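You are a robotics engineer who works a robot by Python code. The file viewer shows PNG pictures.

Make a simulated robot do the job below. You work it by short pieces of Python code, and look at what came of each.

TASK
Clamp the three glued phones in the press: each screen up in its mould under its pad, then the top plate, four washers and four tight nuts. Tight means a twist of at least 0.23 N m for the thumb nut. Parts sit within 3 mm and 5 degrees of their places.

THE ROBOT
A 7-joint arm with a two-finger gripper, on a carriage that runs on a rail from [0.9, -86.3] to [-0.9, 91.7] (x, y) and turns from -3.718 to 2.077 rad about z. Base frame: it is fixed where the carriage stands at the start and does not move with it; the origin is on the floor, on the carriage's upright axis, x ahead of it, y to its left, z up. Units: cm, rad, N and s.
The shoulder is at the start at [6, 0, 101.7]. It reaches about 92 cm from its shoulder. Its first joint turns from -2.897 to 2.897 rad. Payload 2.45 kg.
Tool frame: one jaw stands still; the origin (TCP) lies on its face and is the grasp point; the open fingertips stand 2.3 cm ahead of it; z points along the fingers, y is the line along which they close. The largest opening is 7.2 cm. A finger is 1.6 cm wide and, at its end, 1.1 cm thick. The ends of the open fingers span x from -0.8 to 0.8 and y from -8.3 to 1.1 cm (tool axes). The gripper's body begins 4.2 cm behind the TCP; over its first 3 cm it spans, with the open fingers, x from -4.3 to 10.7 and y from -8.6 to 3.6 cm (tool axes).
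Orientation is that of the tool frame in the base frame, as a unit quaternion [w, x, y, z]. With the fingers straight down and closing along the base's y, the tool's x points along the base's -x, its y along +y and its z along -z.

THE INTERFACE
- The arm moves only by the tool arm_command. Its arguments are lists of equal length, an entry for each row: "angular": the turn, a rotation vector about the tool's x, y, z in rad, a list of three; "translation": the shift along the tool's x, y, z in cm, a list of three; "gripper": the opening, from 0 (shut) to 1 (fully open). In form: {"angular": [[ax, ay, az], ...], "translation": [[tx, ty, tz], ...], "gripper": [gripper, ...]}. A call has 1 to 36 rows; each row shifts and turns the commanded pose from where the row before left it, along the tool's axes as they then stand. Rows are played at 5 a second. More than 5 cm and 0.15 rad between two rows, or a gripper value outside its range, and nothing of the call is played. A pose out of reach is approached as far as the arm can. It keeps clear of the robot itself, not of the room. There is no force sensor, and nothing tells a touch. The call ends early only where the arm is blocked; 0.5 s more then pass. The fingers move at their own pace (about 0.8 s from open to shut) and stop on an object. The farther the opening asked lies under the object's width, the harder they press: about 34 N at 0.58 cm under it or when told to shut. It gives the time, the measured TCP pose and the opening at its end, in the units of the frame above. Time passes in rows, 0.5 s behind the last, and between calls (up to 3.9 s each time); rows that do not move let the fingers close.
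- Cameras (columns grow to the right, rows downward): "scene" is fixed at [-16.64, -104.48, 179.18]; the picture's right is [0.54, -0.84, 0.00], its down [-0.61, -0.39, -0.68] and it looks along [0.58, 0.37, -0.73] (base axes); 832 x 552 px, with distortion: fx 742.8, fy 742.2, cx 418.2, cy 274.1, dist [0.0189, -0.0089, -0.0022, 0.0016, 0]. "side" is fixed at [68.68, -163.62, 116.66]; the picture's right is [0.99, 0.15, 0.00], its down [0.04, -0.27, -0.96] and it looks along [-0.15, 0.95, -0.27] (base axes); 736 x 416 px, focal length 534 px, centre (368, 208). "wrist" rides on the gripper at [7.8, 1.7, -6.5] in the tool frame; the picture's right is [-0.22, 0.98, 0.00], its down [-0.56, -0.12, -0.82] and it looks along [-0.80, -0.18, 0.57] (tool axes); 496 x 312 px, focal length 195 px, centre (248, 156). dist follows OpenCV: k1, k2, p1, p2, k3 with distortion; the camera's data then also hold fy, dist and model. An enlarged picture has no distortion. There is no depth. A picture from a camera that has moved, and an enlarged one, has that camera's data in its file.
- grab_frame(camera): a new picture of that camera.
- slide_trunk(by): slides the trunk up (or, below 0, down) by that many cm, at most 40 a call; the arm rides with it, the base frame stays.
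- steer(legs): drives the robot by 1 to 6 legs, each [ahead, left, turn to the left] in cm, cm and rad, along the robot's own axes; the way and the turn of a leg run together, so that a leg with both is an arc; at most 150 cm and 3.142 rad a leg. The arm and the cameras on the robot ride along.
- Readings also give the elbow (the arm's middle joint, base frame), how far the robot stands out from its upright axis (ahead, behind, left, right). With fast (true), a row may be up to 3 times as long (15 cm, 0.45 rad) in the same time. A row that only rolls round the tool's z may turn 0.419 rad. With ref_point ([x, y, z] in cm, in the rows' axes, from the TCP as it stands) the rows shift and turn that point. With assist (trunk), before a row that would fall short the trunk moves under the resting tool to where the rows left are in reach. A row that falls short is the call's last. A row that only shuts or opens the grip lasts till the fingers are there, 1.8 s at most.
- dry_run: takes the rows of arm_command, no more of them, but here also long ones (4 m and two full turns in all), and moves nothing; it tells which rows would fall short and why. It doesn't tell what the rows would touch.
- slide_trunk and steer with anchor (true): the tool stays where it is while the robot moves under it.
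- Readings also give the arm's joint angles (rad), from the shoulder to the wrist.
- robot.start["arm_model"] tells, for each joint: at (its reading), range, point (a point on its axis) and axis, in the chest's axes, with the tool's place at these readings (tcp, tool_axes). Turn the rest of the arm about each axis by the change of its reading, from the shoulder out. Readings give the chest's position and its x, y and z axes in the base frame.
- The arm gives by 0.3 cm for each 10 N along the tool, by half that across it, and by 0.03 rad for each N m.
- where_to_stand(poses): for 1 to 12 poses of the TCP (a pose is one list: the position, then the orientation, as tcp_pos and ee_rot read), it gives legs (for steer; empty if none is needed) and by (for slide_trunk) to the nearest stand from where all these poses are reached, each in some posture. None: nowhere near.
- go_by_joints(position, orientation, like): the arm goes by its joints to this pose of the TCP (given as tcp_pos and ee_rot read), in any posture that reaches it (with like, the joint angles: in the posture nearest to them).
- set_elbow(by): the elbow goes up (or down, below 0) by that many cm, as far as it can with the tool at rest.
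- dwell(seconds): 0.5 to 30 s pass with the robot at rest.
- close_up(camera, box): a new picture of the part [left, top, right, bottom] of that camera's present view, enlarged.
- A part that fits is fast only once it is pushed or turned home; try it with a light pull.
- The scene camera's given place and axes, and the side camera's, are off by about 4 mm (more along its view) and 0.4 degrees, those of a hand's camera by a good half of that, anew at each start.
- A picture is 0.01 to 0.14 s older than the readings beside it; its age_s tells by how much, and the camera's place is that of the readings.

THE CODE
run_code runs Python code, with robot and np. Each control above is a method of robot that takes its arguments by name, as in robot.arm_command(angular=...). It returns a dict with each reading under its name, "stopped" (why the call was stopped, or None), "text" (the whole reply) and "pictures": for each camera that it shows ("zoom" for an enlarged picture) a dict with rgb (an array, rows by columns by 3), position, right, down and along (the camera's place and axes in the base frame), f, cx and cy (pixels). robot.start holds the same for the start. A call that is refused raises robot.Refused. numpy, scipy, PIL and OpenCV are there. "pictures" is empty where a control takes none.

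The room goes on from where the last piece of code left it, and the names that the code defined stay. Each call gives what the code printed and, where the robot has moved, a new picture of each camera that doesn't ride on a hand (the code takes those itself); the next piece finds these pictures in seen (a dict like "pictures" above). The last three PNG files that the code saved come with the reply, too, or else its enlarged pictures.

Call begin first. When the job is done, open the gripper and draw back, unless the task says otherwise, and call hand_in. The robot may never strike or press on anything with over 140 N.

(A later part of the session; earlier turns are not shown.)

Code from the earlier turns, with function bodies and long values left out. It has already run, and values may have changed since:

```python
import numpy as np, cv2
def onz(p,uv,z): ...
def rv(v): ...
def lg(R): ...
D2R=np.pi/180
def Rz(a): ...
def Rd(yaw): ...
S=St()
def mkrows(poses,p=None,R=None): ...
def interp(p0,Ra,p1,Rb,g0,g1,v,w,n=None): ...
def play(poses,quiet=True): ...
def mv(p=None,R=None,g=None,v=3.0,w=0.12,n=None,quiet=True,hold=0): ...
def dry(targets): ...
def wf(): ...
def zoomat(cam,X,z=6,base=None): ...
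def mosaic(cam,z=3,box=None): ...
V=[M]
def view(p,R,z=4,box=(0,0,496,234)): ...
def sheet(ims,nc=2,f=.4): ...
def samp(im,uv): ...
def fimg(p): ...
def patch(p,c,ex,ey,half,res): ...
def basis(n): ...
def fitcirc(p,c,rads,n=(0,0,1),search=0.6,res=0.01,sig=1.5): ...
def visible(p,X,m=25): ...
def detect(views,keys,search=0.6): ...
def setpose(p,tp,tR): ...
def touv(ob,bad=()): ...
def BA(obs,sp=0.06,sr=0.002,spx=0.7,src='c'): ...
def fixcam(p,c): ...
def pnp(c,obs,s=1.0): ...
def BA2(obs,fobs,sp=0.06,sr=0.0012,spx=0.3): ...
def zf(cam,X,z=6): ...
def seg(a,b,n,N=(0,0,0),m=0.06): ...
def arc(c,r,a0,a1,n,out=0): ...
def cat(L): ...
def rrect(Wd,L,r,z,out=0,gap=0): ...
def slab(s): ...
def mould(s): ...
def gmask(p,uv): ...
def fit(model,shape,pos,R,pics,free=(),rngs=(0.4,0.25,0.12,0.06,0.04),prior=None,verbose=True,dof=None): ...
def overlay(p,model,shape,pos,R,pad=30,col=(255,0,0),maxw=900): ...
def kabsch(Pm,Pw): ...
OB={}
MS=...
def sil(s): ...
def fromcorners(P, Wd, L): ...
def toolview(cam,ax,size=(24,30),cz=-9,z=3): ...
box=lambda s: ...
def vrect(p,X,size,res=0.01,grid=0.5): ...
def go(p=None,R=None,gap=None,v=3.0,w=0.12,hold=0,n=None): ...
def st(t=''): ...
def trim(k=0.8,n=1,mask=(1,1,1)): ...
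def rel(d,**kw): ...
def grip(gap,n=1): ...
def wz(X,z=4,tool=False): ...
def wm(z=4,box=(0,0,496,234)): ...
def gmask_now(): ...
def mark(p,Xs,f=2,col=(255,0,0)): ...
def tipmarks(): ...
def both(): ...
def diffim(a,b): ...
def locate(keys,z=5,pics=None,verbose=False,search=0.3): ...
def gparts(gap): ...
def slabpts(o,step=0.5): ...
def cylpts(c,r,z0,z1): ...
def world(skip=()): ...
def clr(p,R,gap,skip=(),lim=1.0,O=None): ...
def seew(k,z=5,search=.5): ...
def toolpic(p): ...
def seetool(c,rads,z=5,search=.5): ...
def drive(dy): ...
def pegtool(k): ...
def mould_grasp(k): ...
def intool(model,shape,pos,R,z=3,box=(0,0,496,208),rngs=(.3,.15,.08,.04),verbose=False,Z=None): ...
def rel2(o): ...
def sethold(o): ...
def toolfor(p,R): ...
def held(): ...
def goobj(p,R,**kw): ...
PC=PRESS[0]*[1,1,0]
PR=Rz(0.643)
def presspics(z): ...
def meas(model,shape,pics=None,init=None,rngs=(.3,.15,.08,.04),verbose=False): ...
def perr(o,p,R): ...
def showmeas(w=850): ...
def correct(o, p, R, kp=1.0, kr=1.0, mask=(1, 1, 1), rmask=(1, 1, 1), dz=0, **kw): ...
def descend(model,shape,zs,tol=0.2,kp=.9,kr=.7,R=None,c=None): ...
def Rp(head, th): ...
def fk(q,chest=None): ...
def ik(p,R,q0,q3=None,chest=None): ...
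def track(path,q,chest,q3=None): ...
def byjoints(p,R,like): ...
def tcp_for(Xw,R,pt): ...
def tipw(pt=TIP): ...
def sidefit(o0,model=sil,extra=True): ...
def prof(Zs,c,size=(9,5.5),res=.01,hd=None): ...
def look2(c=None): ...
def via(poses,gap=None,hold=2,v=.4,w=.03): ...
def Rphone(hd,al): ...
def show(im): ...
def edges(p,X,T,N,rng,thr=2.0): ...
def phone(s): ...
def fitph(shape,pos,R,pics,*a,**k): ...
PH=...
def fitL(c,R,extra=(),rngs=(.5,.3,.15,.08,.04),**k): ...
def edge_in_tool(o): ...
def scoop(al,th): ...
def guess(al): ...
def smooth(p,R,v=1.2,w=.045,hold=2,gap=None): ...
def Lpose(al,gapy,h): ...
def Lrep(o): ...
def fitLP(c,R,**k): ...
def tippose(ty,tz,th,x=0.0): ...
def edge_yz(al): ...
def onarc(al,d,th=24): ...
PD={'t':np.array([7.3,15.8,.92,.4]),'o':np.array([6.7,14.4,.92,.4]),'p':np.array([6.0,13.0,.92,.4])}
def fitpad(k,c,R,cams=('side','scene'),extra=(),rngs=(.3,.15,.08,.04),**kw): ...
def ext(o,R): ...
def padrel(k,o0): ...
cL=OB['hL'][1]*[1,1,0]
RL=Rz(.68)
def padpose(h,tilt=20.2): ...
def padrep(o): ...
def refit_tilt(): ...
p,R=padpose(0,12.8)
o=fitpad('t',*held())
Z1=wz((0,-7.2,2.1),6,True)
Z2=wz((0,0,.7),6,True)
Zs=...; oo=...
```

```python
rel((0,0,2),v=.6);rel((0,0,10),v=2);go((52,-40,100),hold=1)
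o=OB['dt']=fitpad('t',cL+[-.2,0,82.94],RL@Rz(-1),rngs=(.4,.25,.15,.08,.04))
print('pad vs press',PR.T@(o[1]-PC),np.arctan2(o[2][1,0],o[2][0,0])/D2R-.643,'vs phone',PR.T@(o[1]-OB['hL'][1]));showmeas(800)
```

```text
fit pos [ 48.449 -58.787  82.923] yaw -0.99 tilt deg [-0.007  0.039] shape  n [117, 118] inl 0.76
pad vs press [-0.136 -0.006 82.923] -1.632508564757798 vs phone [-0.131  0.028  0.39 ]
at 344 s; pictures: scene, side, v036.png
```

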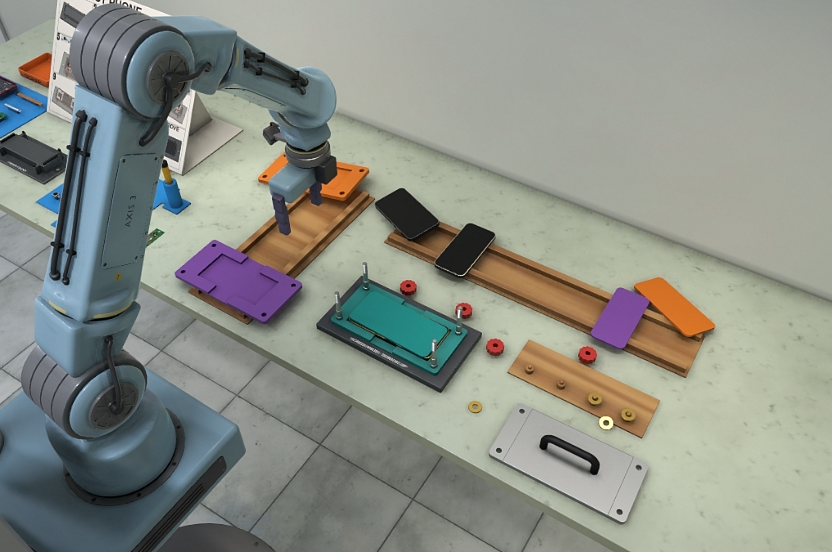

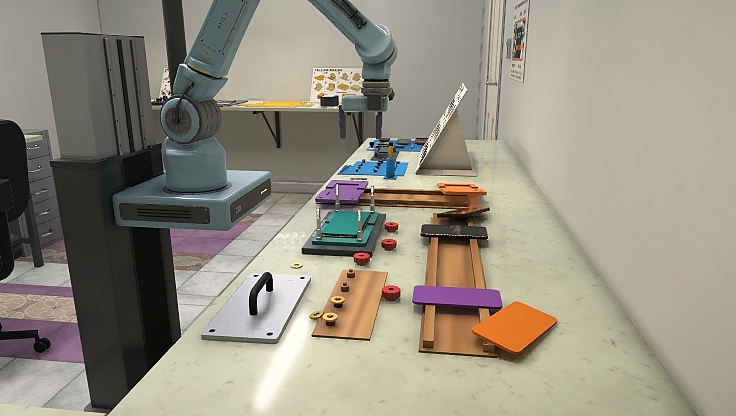

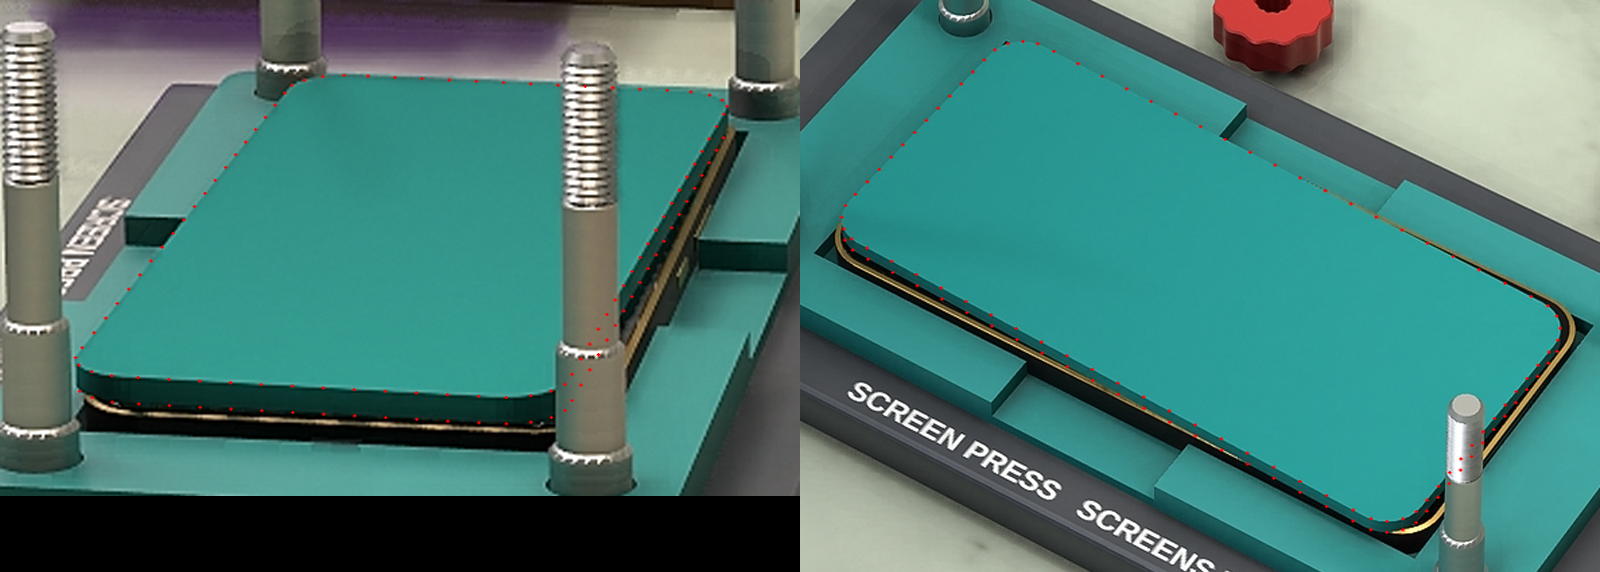

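```python
def padvs(o):
    d=PR.T@(o[1]-PC);y=(np.arctan2(o[2][1,0],o[2][0,0])/D2R-.643+90)%180-90;print('vs press',d,'yaw %.2f'%y);return d,y
R=Rd(-89.36);cp_=o[1]+o[2]@np.array([-3.65,-4.4,0])
pg=cp_*[1,1,0]+[0,0,82.53+.14+2.3]-R[:,1]*(1.1+.3);print(clr(pg,R,0,skip=['dt','hL','mt','base']))
go(pg+[0,0,9],R,gap=0);go(pg+[0,0,1],v=1.2,hold=2)
def toolvs(k,o0):
    Z=wm(3,(0,0,496,208));oo=fit(slab,PD[k],o0[1],o0[2],[Z],rngs=(.35,.2,.1,.05),verbose=False);t=oo[2].T@(S.p-oo[1]);print('tcp in pad',t);return t
t=toolvs('t',o);rel((0,0,-(t[2]-2.3+.25)),v=.2,hold=2);t=toolvs('t',o)
for i in range(5):
    rel(R[:,1]*(.3 if i==0 else .1),v=.06,hold=2);o=fitpad('t',o[1],o[2],verbose=False);d,y=padvs(o)
    if d[0]>-.04: break
showmeas(700)
```

```text
{}
tcp in pad [-5.132 -4.544  3.13 ]
tcp in pad [-5.148 -4.591  1.982]
vs press [-0.131 -0.008 82.928] yaw -1.63
vs press [-0.119 -0.01  82.932] yaw -1.58
vs press [-0.075  0.01  82.924] yaw -1.31
vs press [-0.017  0.024 82.934] yaw -1.08
at 354 s; pictures: scene, side, v037.png
```

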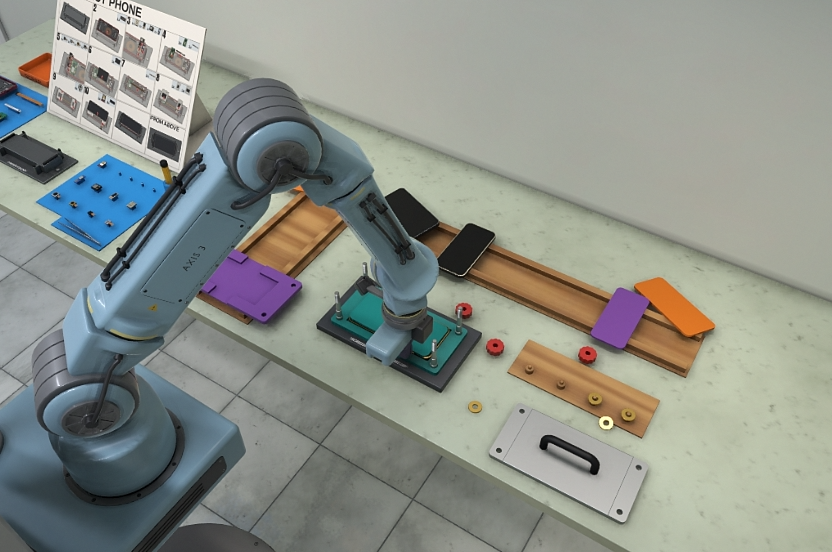

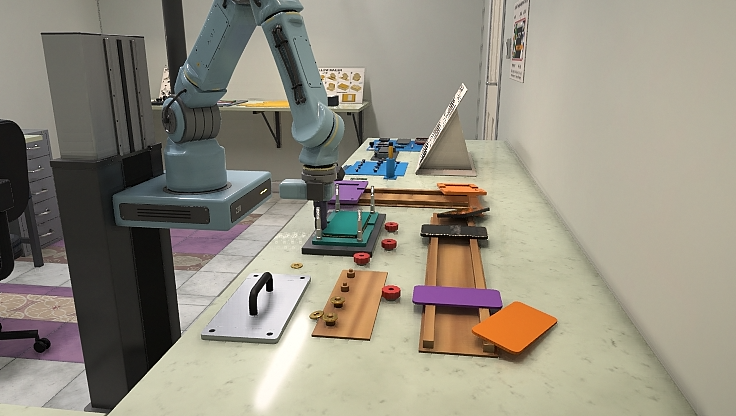

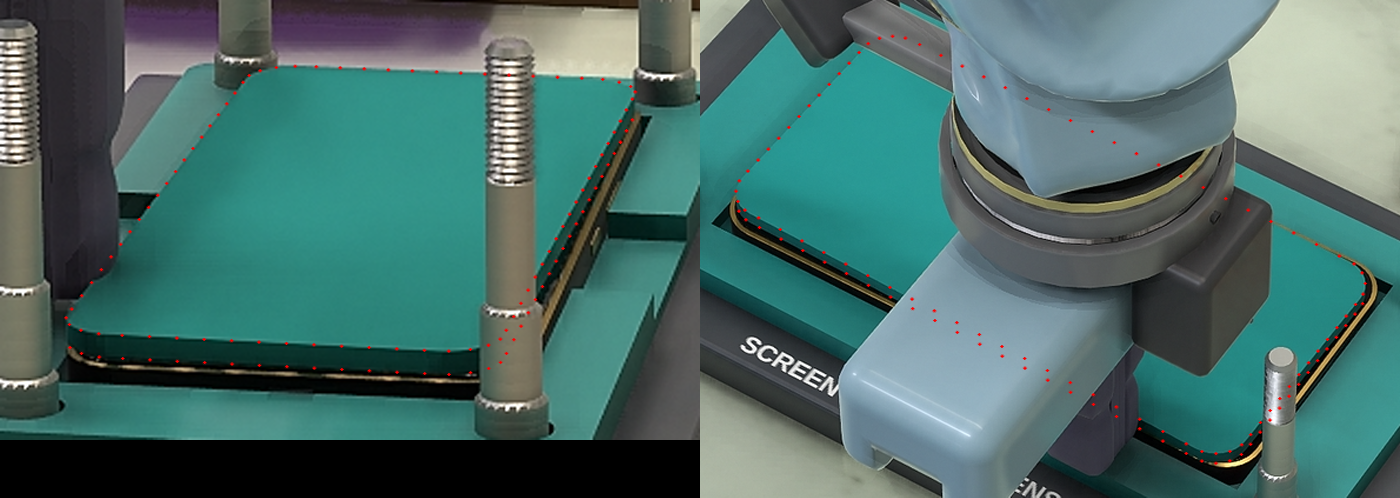

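```python
OB['dt']=o;rel(-S.tR[:,1]*.5,v=.25);rel((0,0,2),v=.6);rel((0,0,12),v=2.5);go((52,-50,100));drive(16)
def pick_mould(k):
    c=OB['m'+k];c=OB['m'+k]=fit(mould,MS[k],c[1],c[2],[zf('scene',c[1],5),zf('side',c[1],5)],rngs=(.3,.15,.08,.04))
    pg,R=mould_grasp(k);print(clr(pg,R,3.0,skip=['m'+k]));Rm=c[2];up=Rm[:,2];gap=5.3-MS[k][4]/2+1.2
    go(pg+up*12,R,gap=gap);go(pg+up*1.5,v=1.5,hold=2);st()
    o=intool(mould,*c,rngs=(.4,.2,.1,.05));t,a=rel2(o);print(t,a);assert np.abs(t-[5.4,3.1,3.3]).max()<.45
    go(S.tp+Rm@[5.45-t[0],3.1-t[1],2.15-t[2]],Rm@rv(-a*.7*D2R)@Rm.T@S.tR,v=.5,hold=2);o=intool(mould,*c);t,a=rel2(o);print(t,a)
    rel(Rm@[5.4-t[0],0,1.84-t[2]],v=.2,hold=2);print(grip(0,3));o=intool(mould,*c);print(*rel2(o));sethold(o)
    rel((0,0,.6),v=.2);rel((0,0,1.9),v=.5,hold=3);st()
    o=intool(mould,MS[k],*held(),verbose=True);print(*rel2(o));sethold(o)
    show(sheet([overlay(S.Z,mould,*o,maxw=800),zf('side',o[1],4)],2,1))
pick_mould('o')
```

```text
carriage [0.11, -23.49, -0.005] [0.3, -23.49, 101.73] None
fit pos [ 72.379 -21.601  82.26 ] yaw 6.78 tilt deg [-7.752 -0.093] shape  n [213, 253] inl 0.82
{}
 p [ 77.55 -17.45  84.91] e [ 0.183  0.017 -0.13 ] er [-0.012 -0.064 -0.248] gap 2.88 q [-0.13  1.27 -0.    0.64 -0.57  1.48  1.19] t 366.3
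[5.484 3.098 3.294] [-0.105  0.165 -0.251]
[5.406 3.195 2.25 ] [-0.098  0.006  0.253]
1.6
[5.293 3.174 1.883] [-0.079  0.088  0.247]
 p [ 77.55 -17.71  85.88] e [ 0.22 -0.03 -0.12] er [-0.016 -0.031 -0.023] gap 1.6 q [-0.13  1.25 -0.    0.66 -0.56  1.48  1.18] t 372.2
fit pos [ 72.679 -21.702  84.488] yaw 6.73 tilt deg [-7.57  -0.339] shape  n [93] inl 1.00
[5.292 3.174 1.878] [-0.099  0.125  0.228]
at 372 s; pictures: scene, side, v038.png
```

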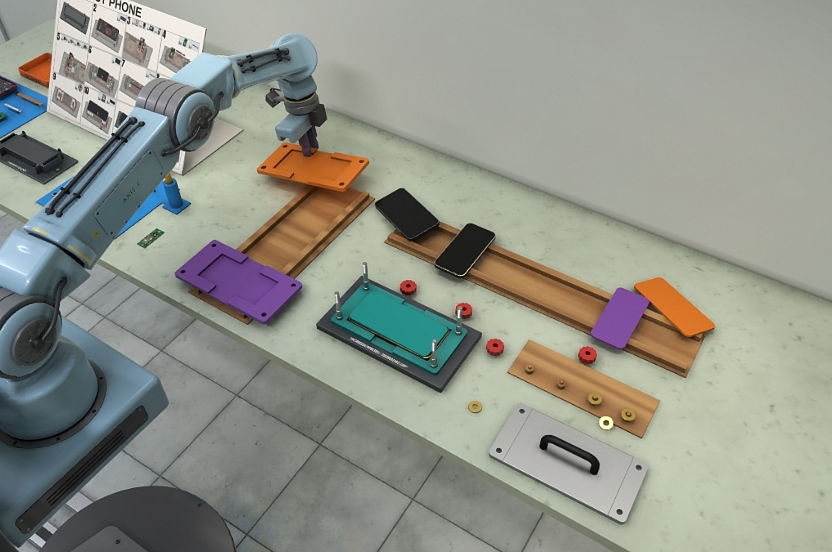

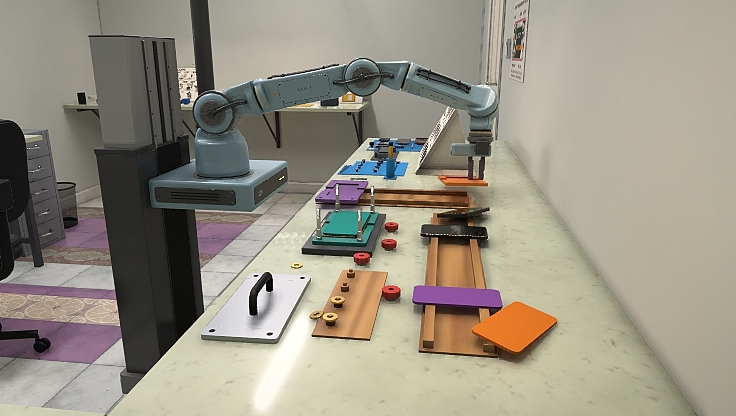

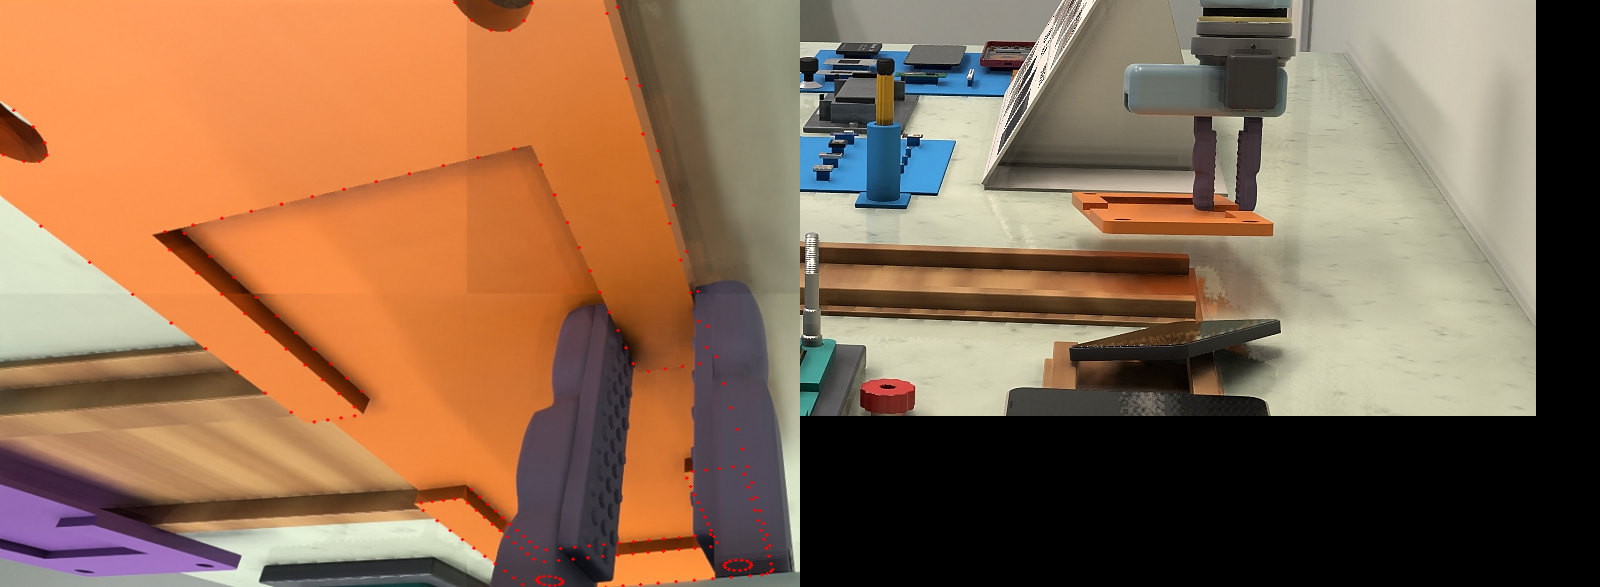

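```python
rel((-3,0,5),v=1.5);goobj((62,-32,94),PR,v=2);goobj(PC+[0,0,93.5],PR,v=2.5);goobj(PC+[0,0,90.6],PR,v=.8,hold=3);st()
o=meas(mould,MS['o']);print(*perr(o,PC+[0,0,90.6],PR))
ok=descend(mould,MS['o'],[90.1,89.8,89.6]);showmeas(700)
```

```text
p [ 53.98 -55.37  92.45] e [ 0.139  0.177 -0.028] er [ 0.018  0.118 -0.142] gap 1.6 q [ 0.65  0.75  0.11  1.54 -0.37  1.01  0.78] t 379.9
[0.055 0.116 0.   ] [-0.065  0.174 -0.094]
90.1 [-0.044  0.048  0.112] [-0.065  0.148 -0.104] in hand [ 0.038 -0.031 -0.05 ] [-0.083  0.031  0.038]
89.8 [ 0.034 -0.048  0.037] [-0.058  0.129 -0.107] in hand [ 0.081  0.057 -0.026] [-0.076  0.012  0.035]
89.6 [ 0.05  -0.066 -0.052] [ 0.277 -0.415  0.405] in hand [ 0.184  0.172 -0.036] [ 0.01 -0.13 -0.02]
at 382 s; pictures: scene, side, v039.png
```

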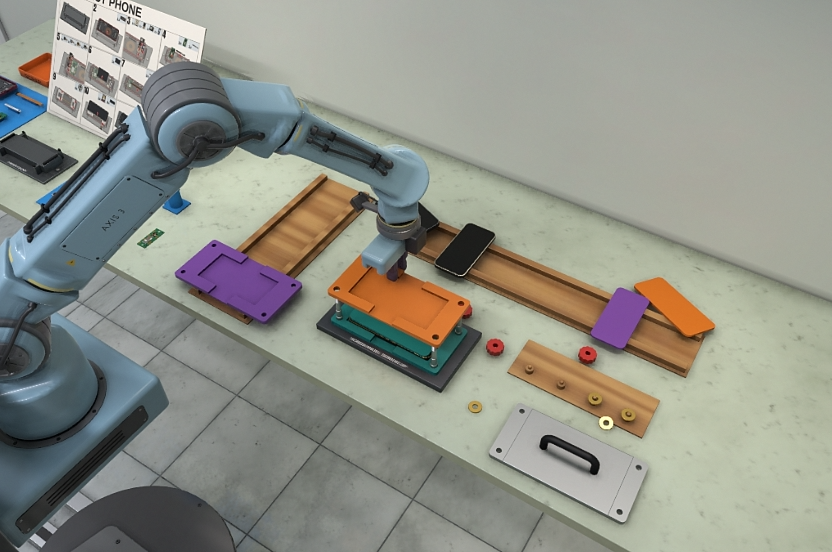

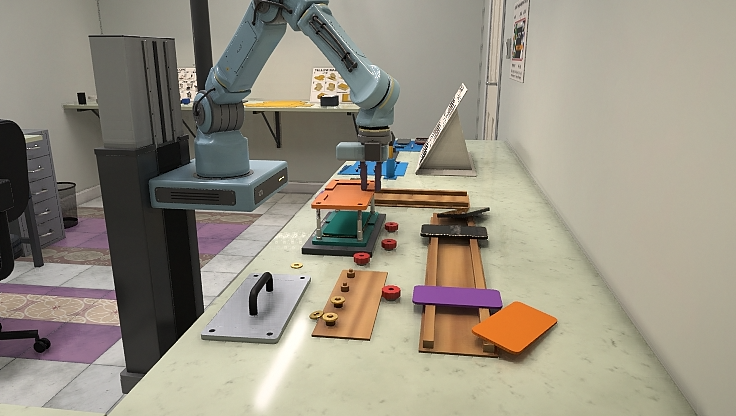

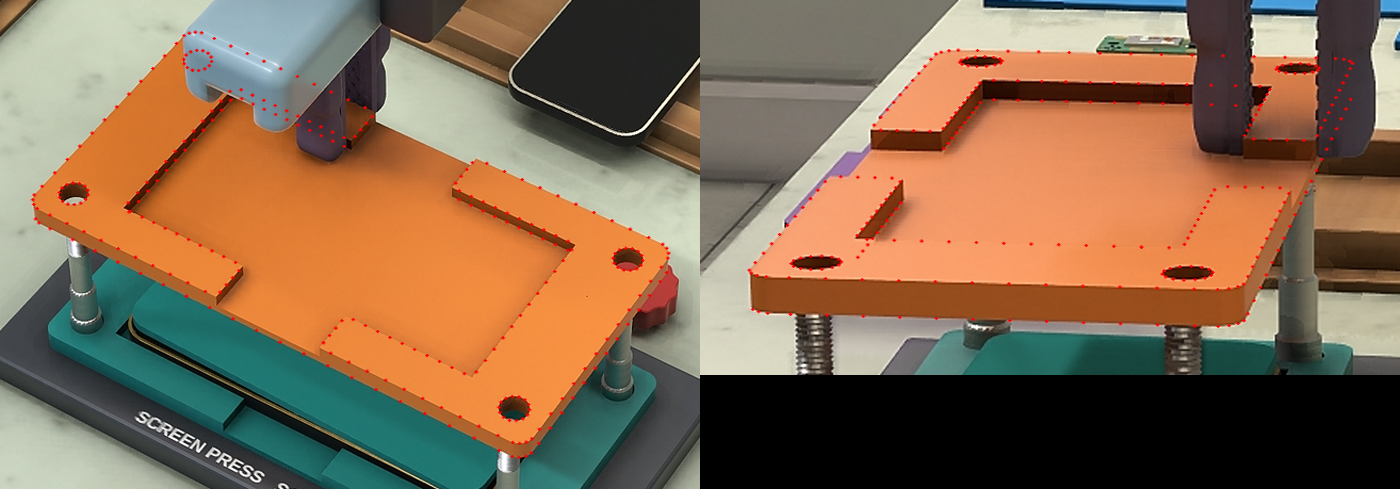

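```python
ok=descend(mould,MS['o'],[89.1],kp=.8,kr=.8) and descend(mould,MS['o'],[88,86.6,85.6,85.3],kp=.7,kr=.15)
if ok: ok=descend(mould,MS['o'],[85.0,84.6,84.2,83.9],kp=.5,kr=.1)
showmeas(700)
```

```text
89.1 [-0.13  -0.025 -0.077] [ 0.077 -0.051 -0.112] in hand [-0.027 -0.033 -0.021] [-0.104 -0.169  0.112]
88 [-0.049  0.024 -0.008] [ 0.076 -0.036 -0.064] in hand [-0.056 -0.025 -0.013] [-0.024 -0.073  0.159]
86.6 [ 0.093  0.072 -0.019] [ 0.073 -0.056 -0.054] in hand [0.031 0.089 0.018] [-0.028 -0.093  0.169]
85.6 [-0.095 -0.038 -0.057] [ 0.087 -0.083 -0.095] in hand [0.014 0.007 0.084] [ 0.067 -0.04   0.128]
85.3 [0.016 0.012 0.019] [ 0.073 -0.091 -0.077] in hand [-0.067  0.056 -0.039] [-0.19  -0.128  0.066]
85.0 [ 0.043  0.02  -0.016] [ 0.09  -0.088 -0.071] in hand [ 0.043 -0.017 -0.053] [-0.172 -0.125  0.072]
84.6 [0.034 0.021 0.05 ] [ 0.131 -0.033 -0.012] in hand [-0.077 -0.036  0.05 ] [-0.131 -0.071  0.131]
84.2 [ 0.039  0.02  -0.012] [ 0.126 -0.053 -0.   ] in hand [ 0.022 -0.01   0.132] [-0.136 -0.091  0.143]
83.9 [0.005 0.046 0.066] [ 0.006 -0.1    0.024] in hand [ 0.014 -0.114  0.044] [-0.095 -0.137  0.166]
at 391 s; pictures: scene, side, v040.png
```

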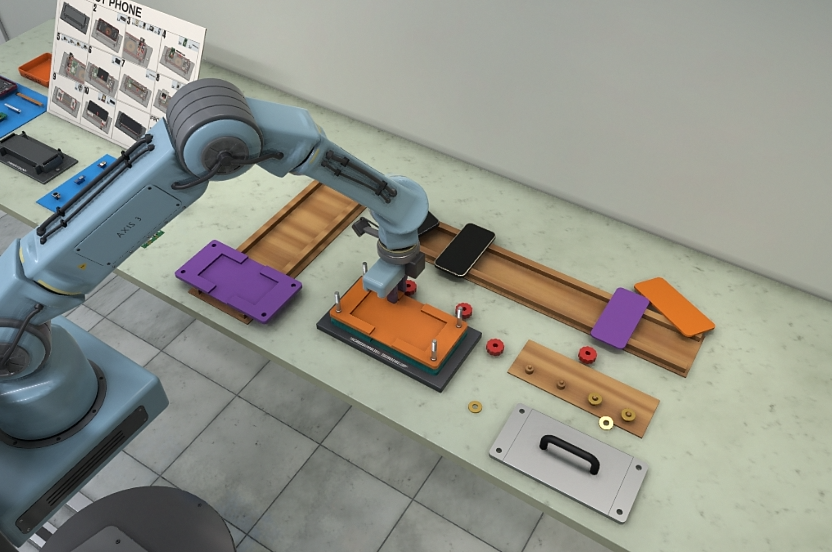

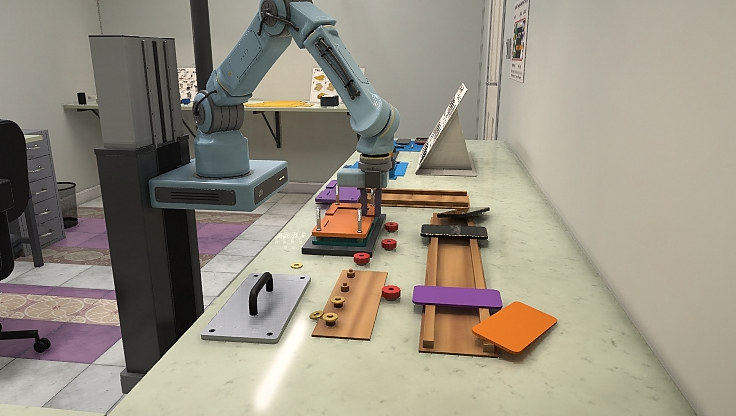

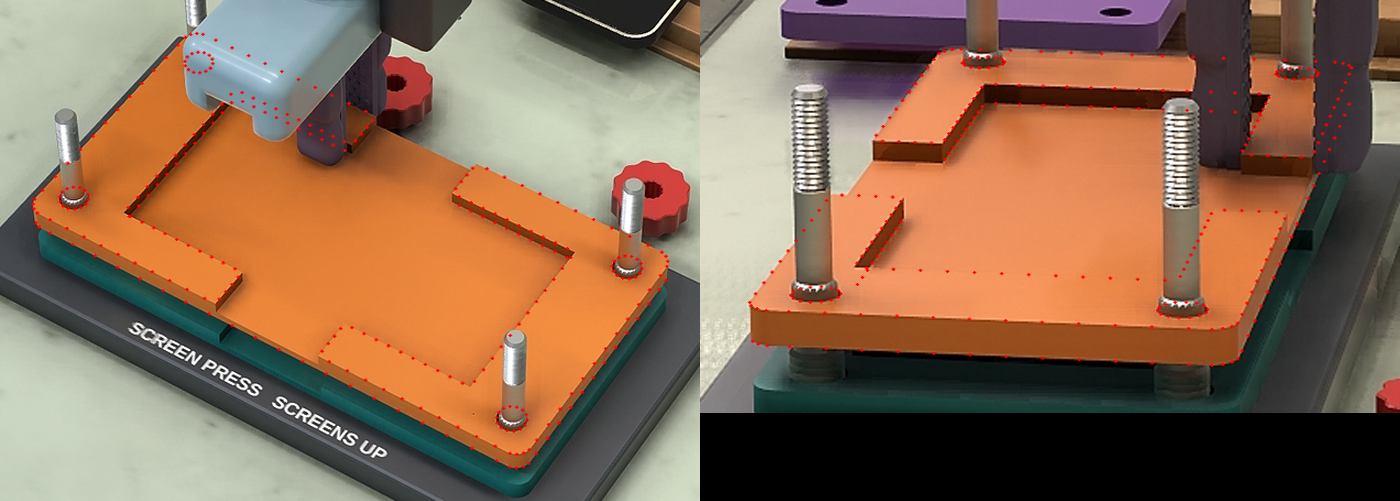

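```python
ok=descend(mould,MS['o'],[83.73],kp=.3,kr=0)
def release_mould(k):
    grip(5.3-MS[k][4]/2+1.0,2);rel(S.tR[:,1]*.35,v=.3);rel((0,0,2),v=.7);rel((0,0,12),v=2.5);go((52,-35,102),hold=1)
    OB['m'+k]=meas(mould,MS[k],init=(S.o[1],S.o[2]),verbose=True)
release_mould('o')
c=OB['hM'];OB['hM']=fitph(PH['M'],c[1],c[2],[zf('scene',c[1],6),zf('side',c[1],6),V[7],V[8]],rngs=(.2,.1,.06,.04))
print('rail end',onz(V[7],(1200+133,400+405),81.58),onz(V[7],(1200+157,400+392),81.58),'base corner',onz(V[7],(1200+108,400+396),80.3))
c=OB['hM']
for sx in(-1,1):
    for yy in(-7.4,-2,0,2,7.4): print(sx,yy,c[1]+c[2]@np.array([sx*3.55,yy,-.79]))
showmeas(600)
```

```text
83.73 [-0.045  0.014  0.002] [ 0.005 -0.003  0.007] in hand [-0.117 -0.096 -0.022] [-0.095 -0.04   0.149]
fit pos [ 48.538 -58.767  83.733] yaw 0.65 tilt deg [-0.007 -0.009] shape  n [279, 252] inl 0.89
fit pos [ 72.953 -44.148  82.269] yaw -25.09 tilt deg [-11.2    -6.133] shape  n [100, 107, 68, 73] inl 0.78
rail end [ 66.394 -43.817  81.58 ] [ 67.441 -43.801  81.58 ] base corner [ 65.593 -43.915  80.3  ]
-1 -7.4 [ 66.606 -49.391  81.813]
-1 -2 [ 68.992 -44.598  81.114]
-1 0 [ 69.876 -42.822  80.855]
-1 2 [ 70.76  -41.047  80.596]
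-1 7.4 [ 73.146 -36.254  79.897]
1 -7.4 [ 72.929 -52.351  83.101]
1 -2 [ 75.316 -47.558  82.402]
1 0 [ 76.199 -45.783  82.143]
1 2 [ 77.083 -44.007  81.884]
1 7.4 [ 79.47  -39.214  81.185]
at 397 s; pictures: scene, side, v041.png
```

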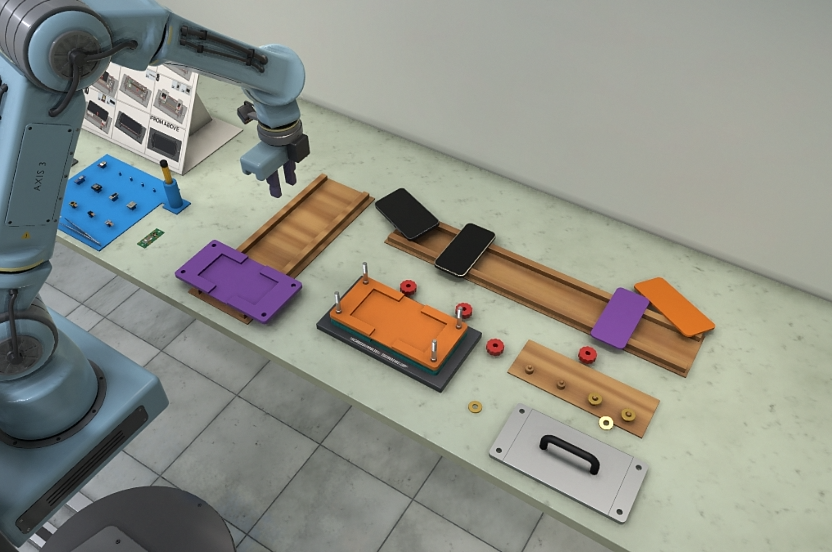

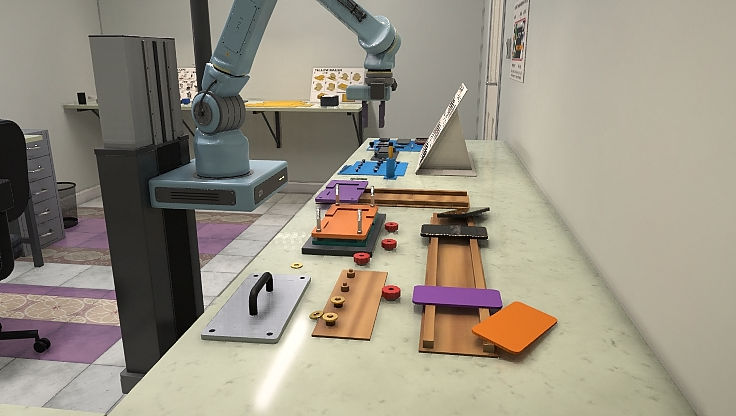

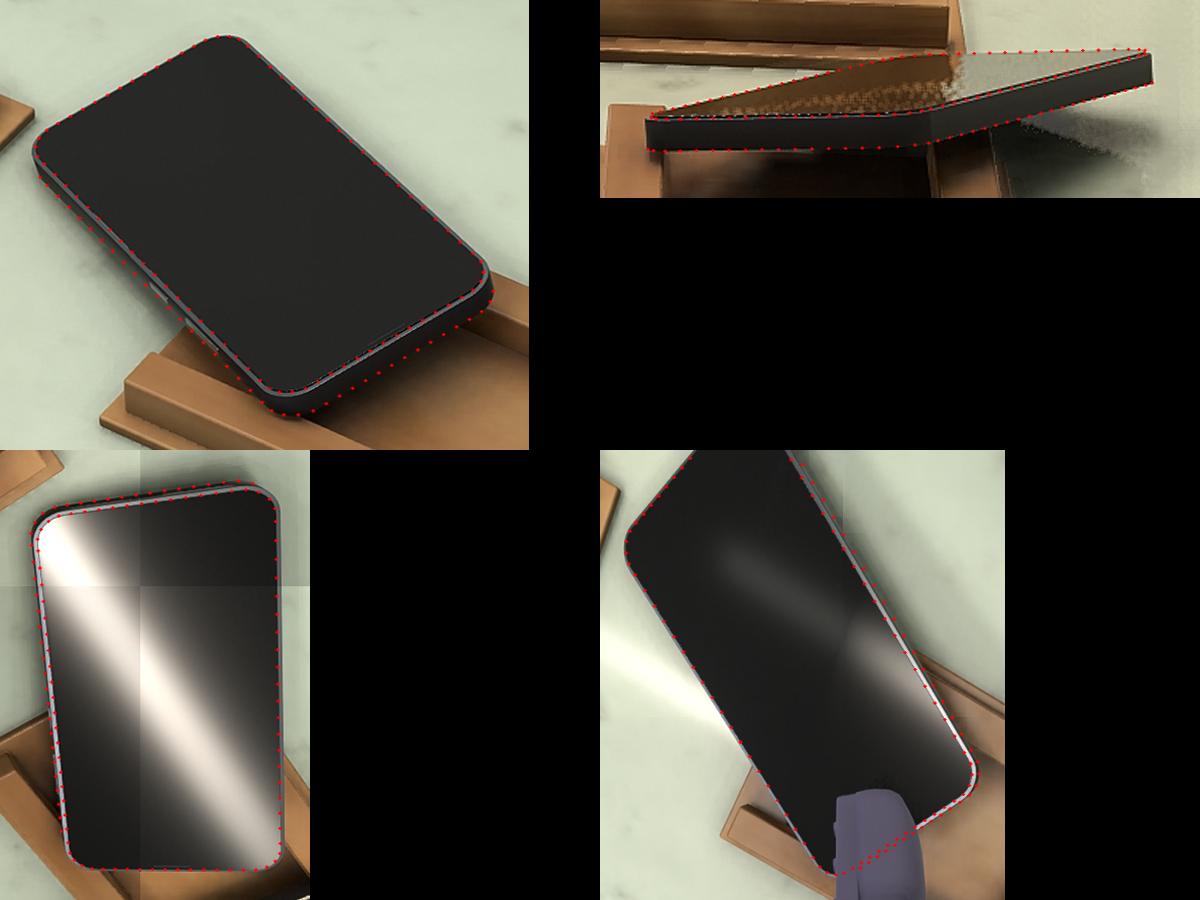

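```python
drive(-18)
c=OB['hM'];Rm=c[2];R=Rm@Rd(-90);up=Rm[:,2]
pg=c[1]+Rm@np.array([3.55+.055,.3,2.3-.66])
print(clr(pg,R,7.2,skip=['hM']))
go(pg+up*12,R,gap=6.0)
for i in range(6):
    g=grip(7.22,2);print(g)
    if g>=7.215: break
    grip(6.0,1)
go(pg+up*2.5,v=1.2,hold=2);st()
def phrel(k,o0,z=3):
    Z=wm(z,(0,0,496,208));o=fitph(PH[k],o0[1],o0[2],[Z],rngs=(.35,.2,.1,.05),verbose=False);t,a=rel2(o);print('tcp in phone',t,'rot',a,'gap',S.gap);return t,a
t,a=phrel('M',c)
show(sheet([overlay(S.pics[0],phone,*S.o,maxw=1400)],1,1))
```

```text
carriage [0.42, -41.36, -0.008] [0.42, -41.32, 101.77] None
{'rails:mov': 0.96, 'table:mov': 0.61}
7.19
7.19
7.22
 p [ 75.84 -44.34  86.99] e [-0.013  0.236  0.07 ] er [ 0.292 -0.046 -0.019] gap 7.22 q [-0.05  1.08 -0.06  1.02 -0.47  1.1   1.83] t 408.0
tcp in phone [3.417 0.419 4.364] rot [ 0.69  -0.691 -0.371] gap 7.22
at 408 s; pictures: scene, side, v042.png
```

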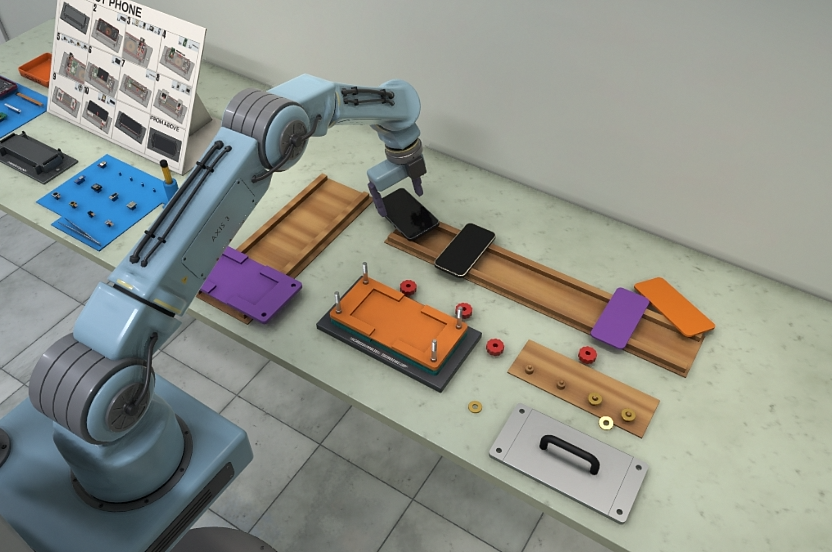

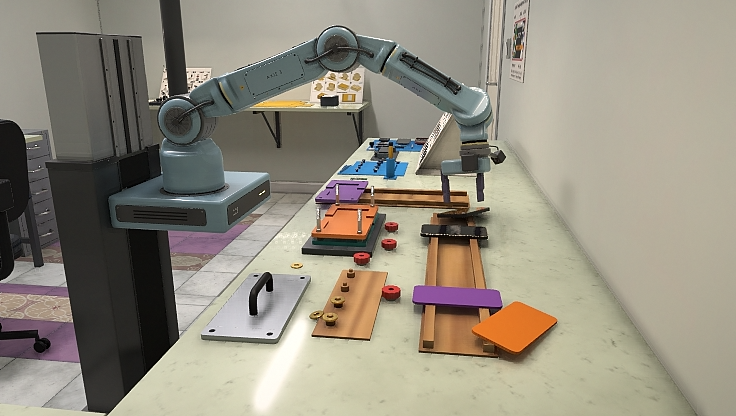

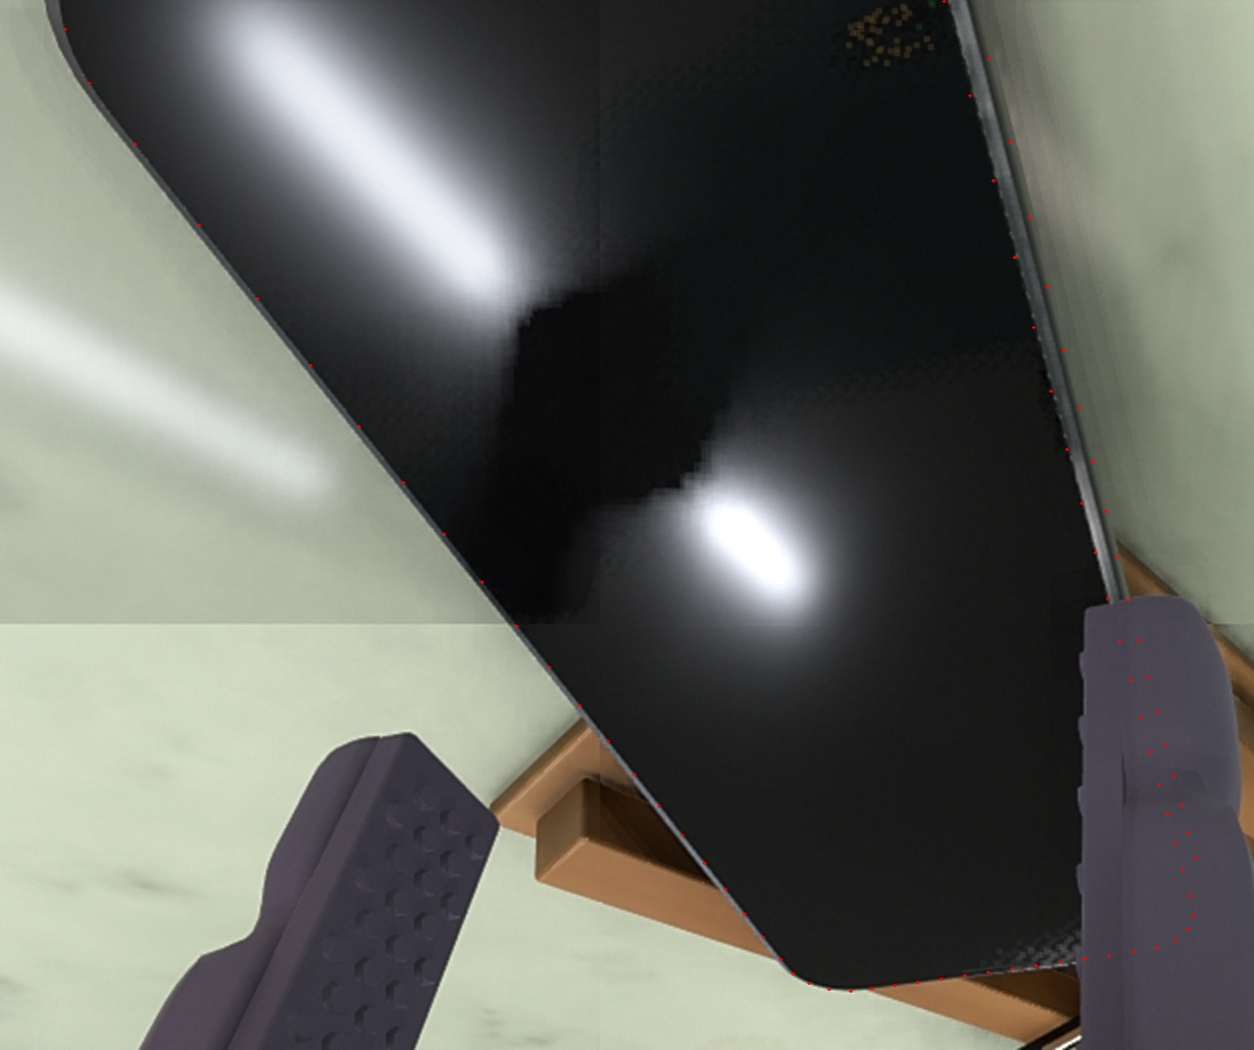

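```python
stiff=np.array([3,3,3,.0006,.0006,.01])
def phrel(k,o0,z=3,prior=stiff):
    Z=wm(z,(0,0,496,208));o=fitph(PH[k],o0[1],o0[2],[Z],rngs=(.35,.2,.1,.05),verbose=False,prior=prior)
    t=o[2].T@(tipw()-o[1]);a=rel2(o)[1];print('tip in phone',t,'rot',a,'gap',S.gap);return t,a
t,a=phrel('M',c)
for zt in (.9,.45,.25):
    go(S.tp+Rm@[(3.65-t[0])*.9,(.3-t[1])*.7,zt-t[2]],Rm@rv(np.array([0,0,-a[2]*.5])*D2R)@Rm.T@S.tR,v=.3,hold=2);t,a=phrel('M',c)
Z1=wz((0,-7.2,2.3),6,True);Z2=wz((0,0,2.3),6,True);Zs=zf('side',c[1],6)
show(sheet([Z1,Z2,Zs],3,1))
```

```text
tip in phone [3.457 0.497 1.951] rot [ 0.281  0.083 -0.047] gap 7.22
tip in phone [3.655 0.32  0.987] rot [ 0.29   0.077 -0.003] gap 7.22
tip in phone [3.627 0.349 0.381] rot [0.206 0.138 0.038] gap 7.22
tip in phone [3.686 0.309 0.252] rot [0.205 0.134 0.055] gap 7.22
at 411 s; pictures: scene, side, v043.png
```

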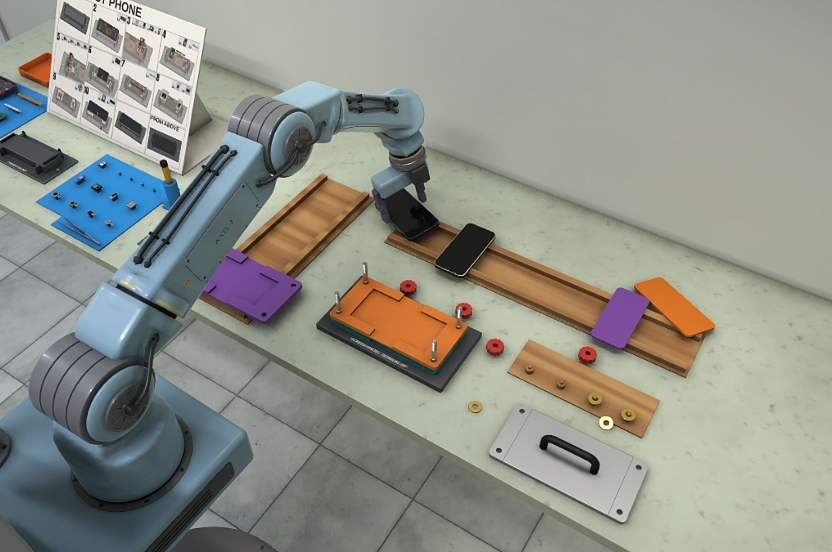

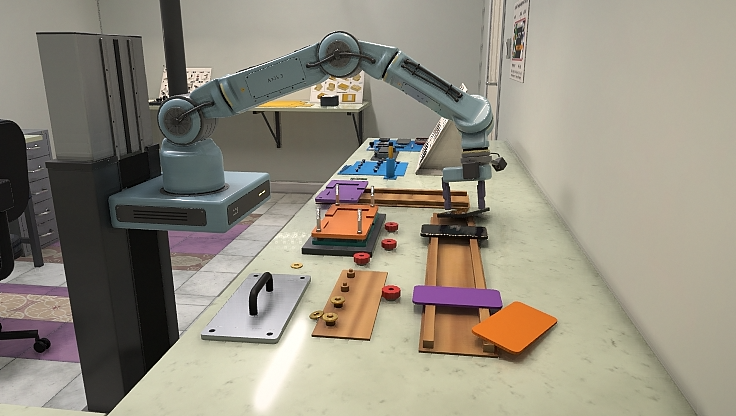

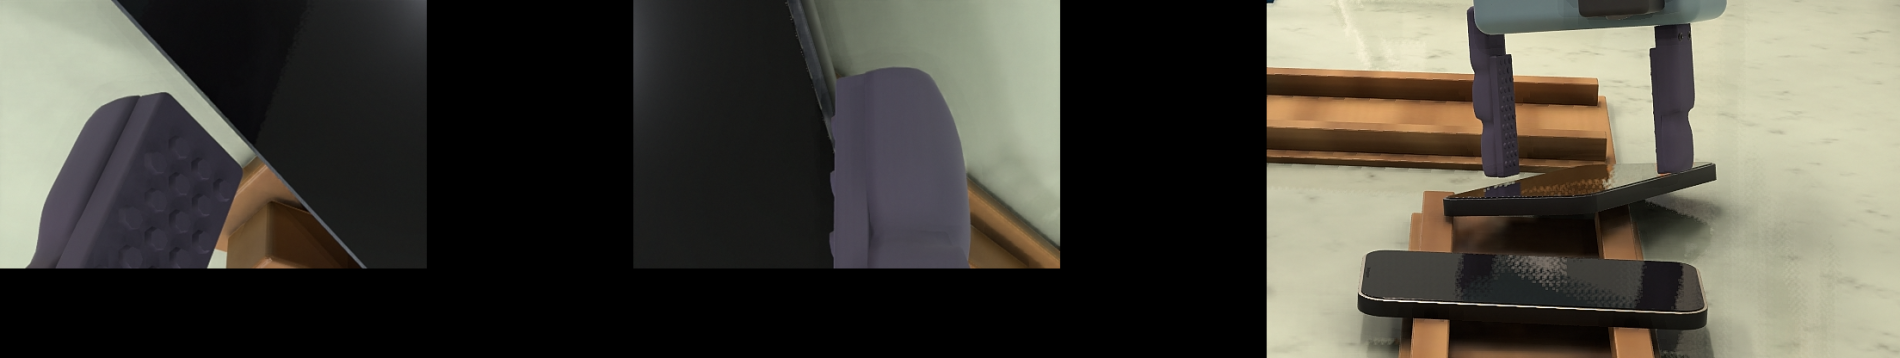

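```python
def phworld(k,o0,**kw):
    return fitph(PH[k],o0[1],o0[2],[zf('scene',o0[1],6),zf('side',o0[1],6)],**{'rngs':(.25,.12,.06,.04),'verbose':False,**kw})
ref=phworld('M',c)
for zt in (.02,-.22):
    rel(Rm@[(3.65-t[0])*.7,0,zt-t[2]],v=.1,hold=2);t,a=phrel('M',c);o=phworld('M',ref);print('   moved',o[1]-ref[1],lg(o[2]@ref[2].T)/D2R)
Z1=wz((0,-7.2,2.3),6,True);Z2=wz((0,0,2.3),6,True);Zs=zf('side',c[1],6)
show(sheet([Z1,Z2,Zs],3,1))
```

```text
tip in phone [3.682 0.198 0.039] rot [0.2   0.14  0.011] gap 7.22
   moved [-0.    -0.    -0.001] [-0.014 -0.03   0.058]
tip in phone [ 3.622  0.225 -0.21 ] rot [ 0.294  0.08  -0.006] gap 7.22
   moved [0.014 0.002 0.001] [-0.01 -0.06 -0.02]
at 413 s; pictures: scene, side, v044.png
```

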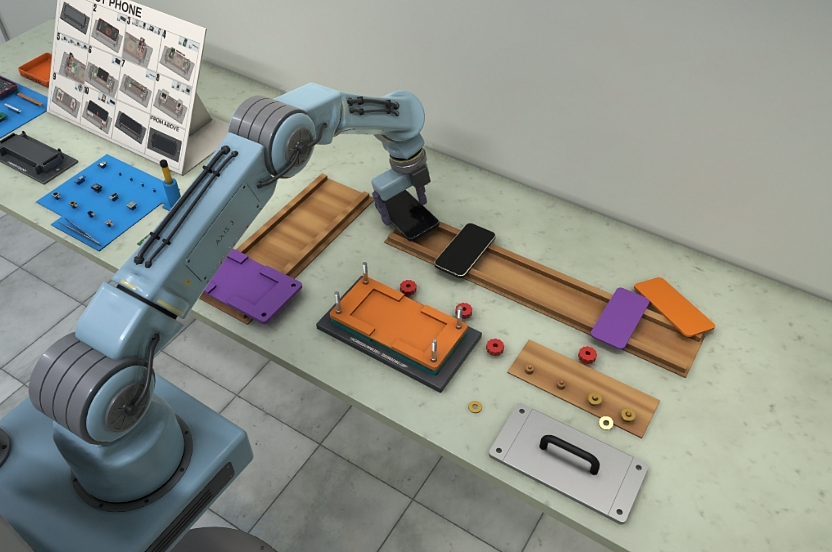

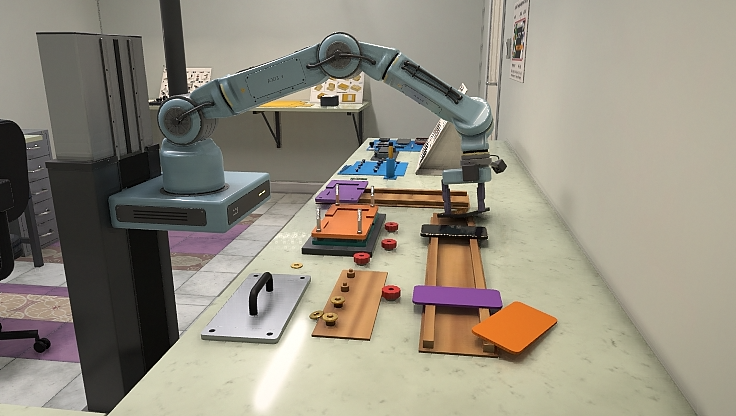

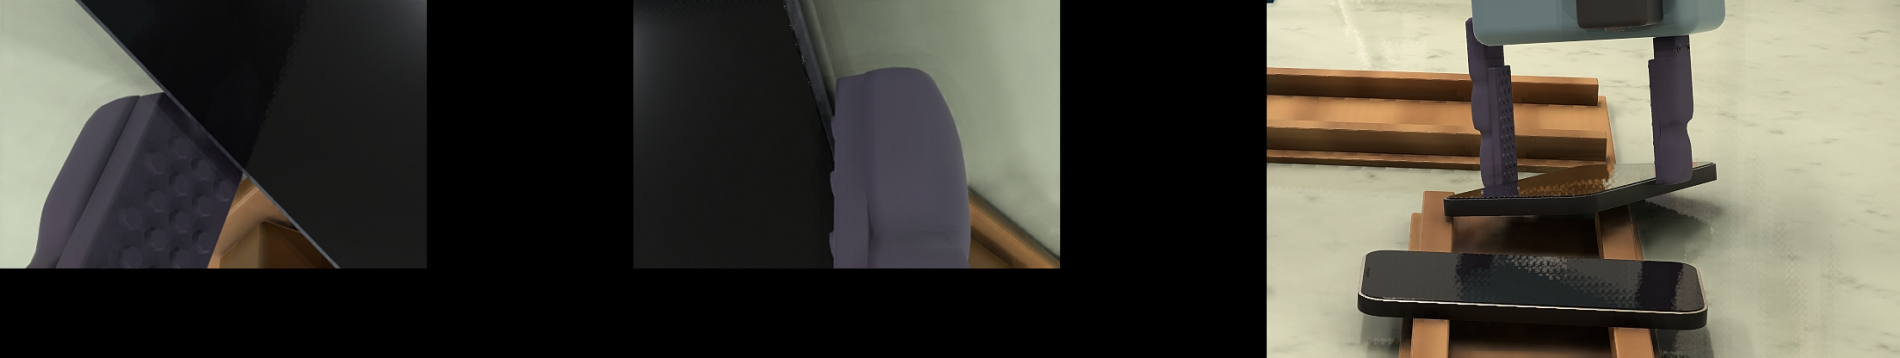

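```python
rel(Rm@[.015,0,-.66-t[2]],v=.12,hold=2);t,a=phrel('M',c);assert t[2]<-.5
print(grip(6.4,3));o=phworld('M',ref);print('   moved',o[1]-ref[1],lg(o[2]@ref[2].T)/D2R)
t,a=phrel('M',o);sethold(S.o)
rel((0,0,.6),v=.2);rel((-.5,0,3),v=.6,hold=2);t,a=phrel('M',(0,)+held());st()
MC,MR=OB['mo'][1],Rz(.65)
rel((-3,0,6),v=1.5);goobj(MC+[0,0,10],MR,v=2,w=.08);goobj(MC+[0,0,3],MR,v=1,hold=3)
def phmeas(k):
    p,R=held();o=fitph(PH[k],p,R,[zf('side',p,6),zf('scene',p,5.5)],rngs=(.3,.15,.08,.04),verbose=False);e,er=perr(o,MC,MR);print('vs mould',MR.T@e,er);return o
o=phmeas('M');showmeas(700)
```

```text
tip in phone [ 3.629  0.214 -0.639] rot [ 0.293  0.082 -0.003] gap 7.22
7.04
   moved [ 0.052 -0.011  0.007] [-0.001 -0.063 -0.025]
tip in phone [ 3.557  0.224 -0.652] rot [0.208 0.176 0.073] gap 7.04
tip in phone [ 3.579  0.236 -0.646] rot [0.229 0.159 0.179] gap 7.04
 p [ 75.8  -45.3   88.12] e [0.104 0.026 0.141] er [0.003 0.195 0.094] gap 7.04 q [-0.04  1.06 -0.07  1.01 -0.47  1.13  1.8 ] t 418.3
vs mould [0.06  0.138 3.031] [0.155 0.309 0.214]
at 425 s; pictures: scene, side, v045.png
```

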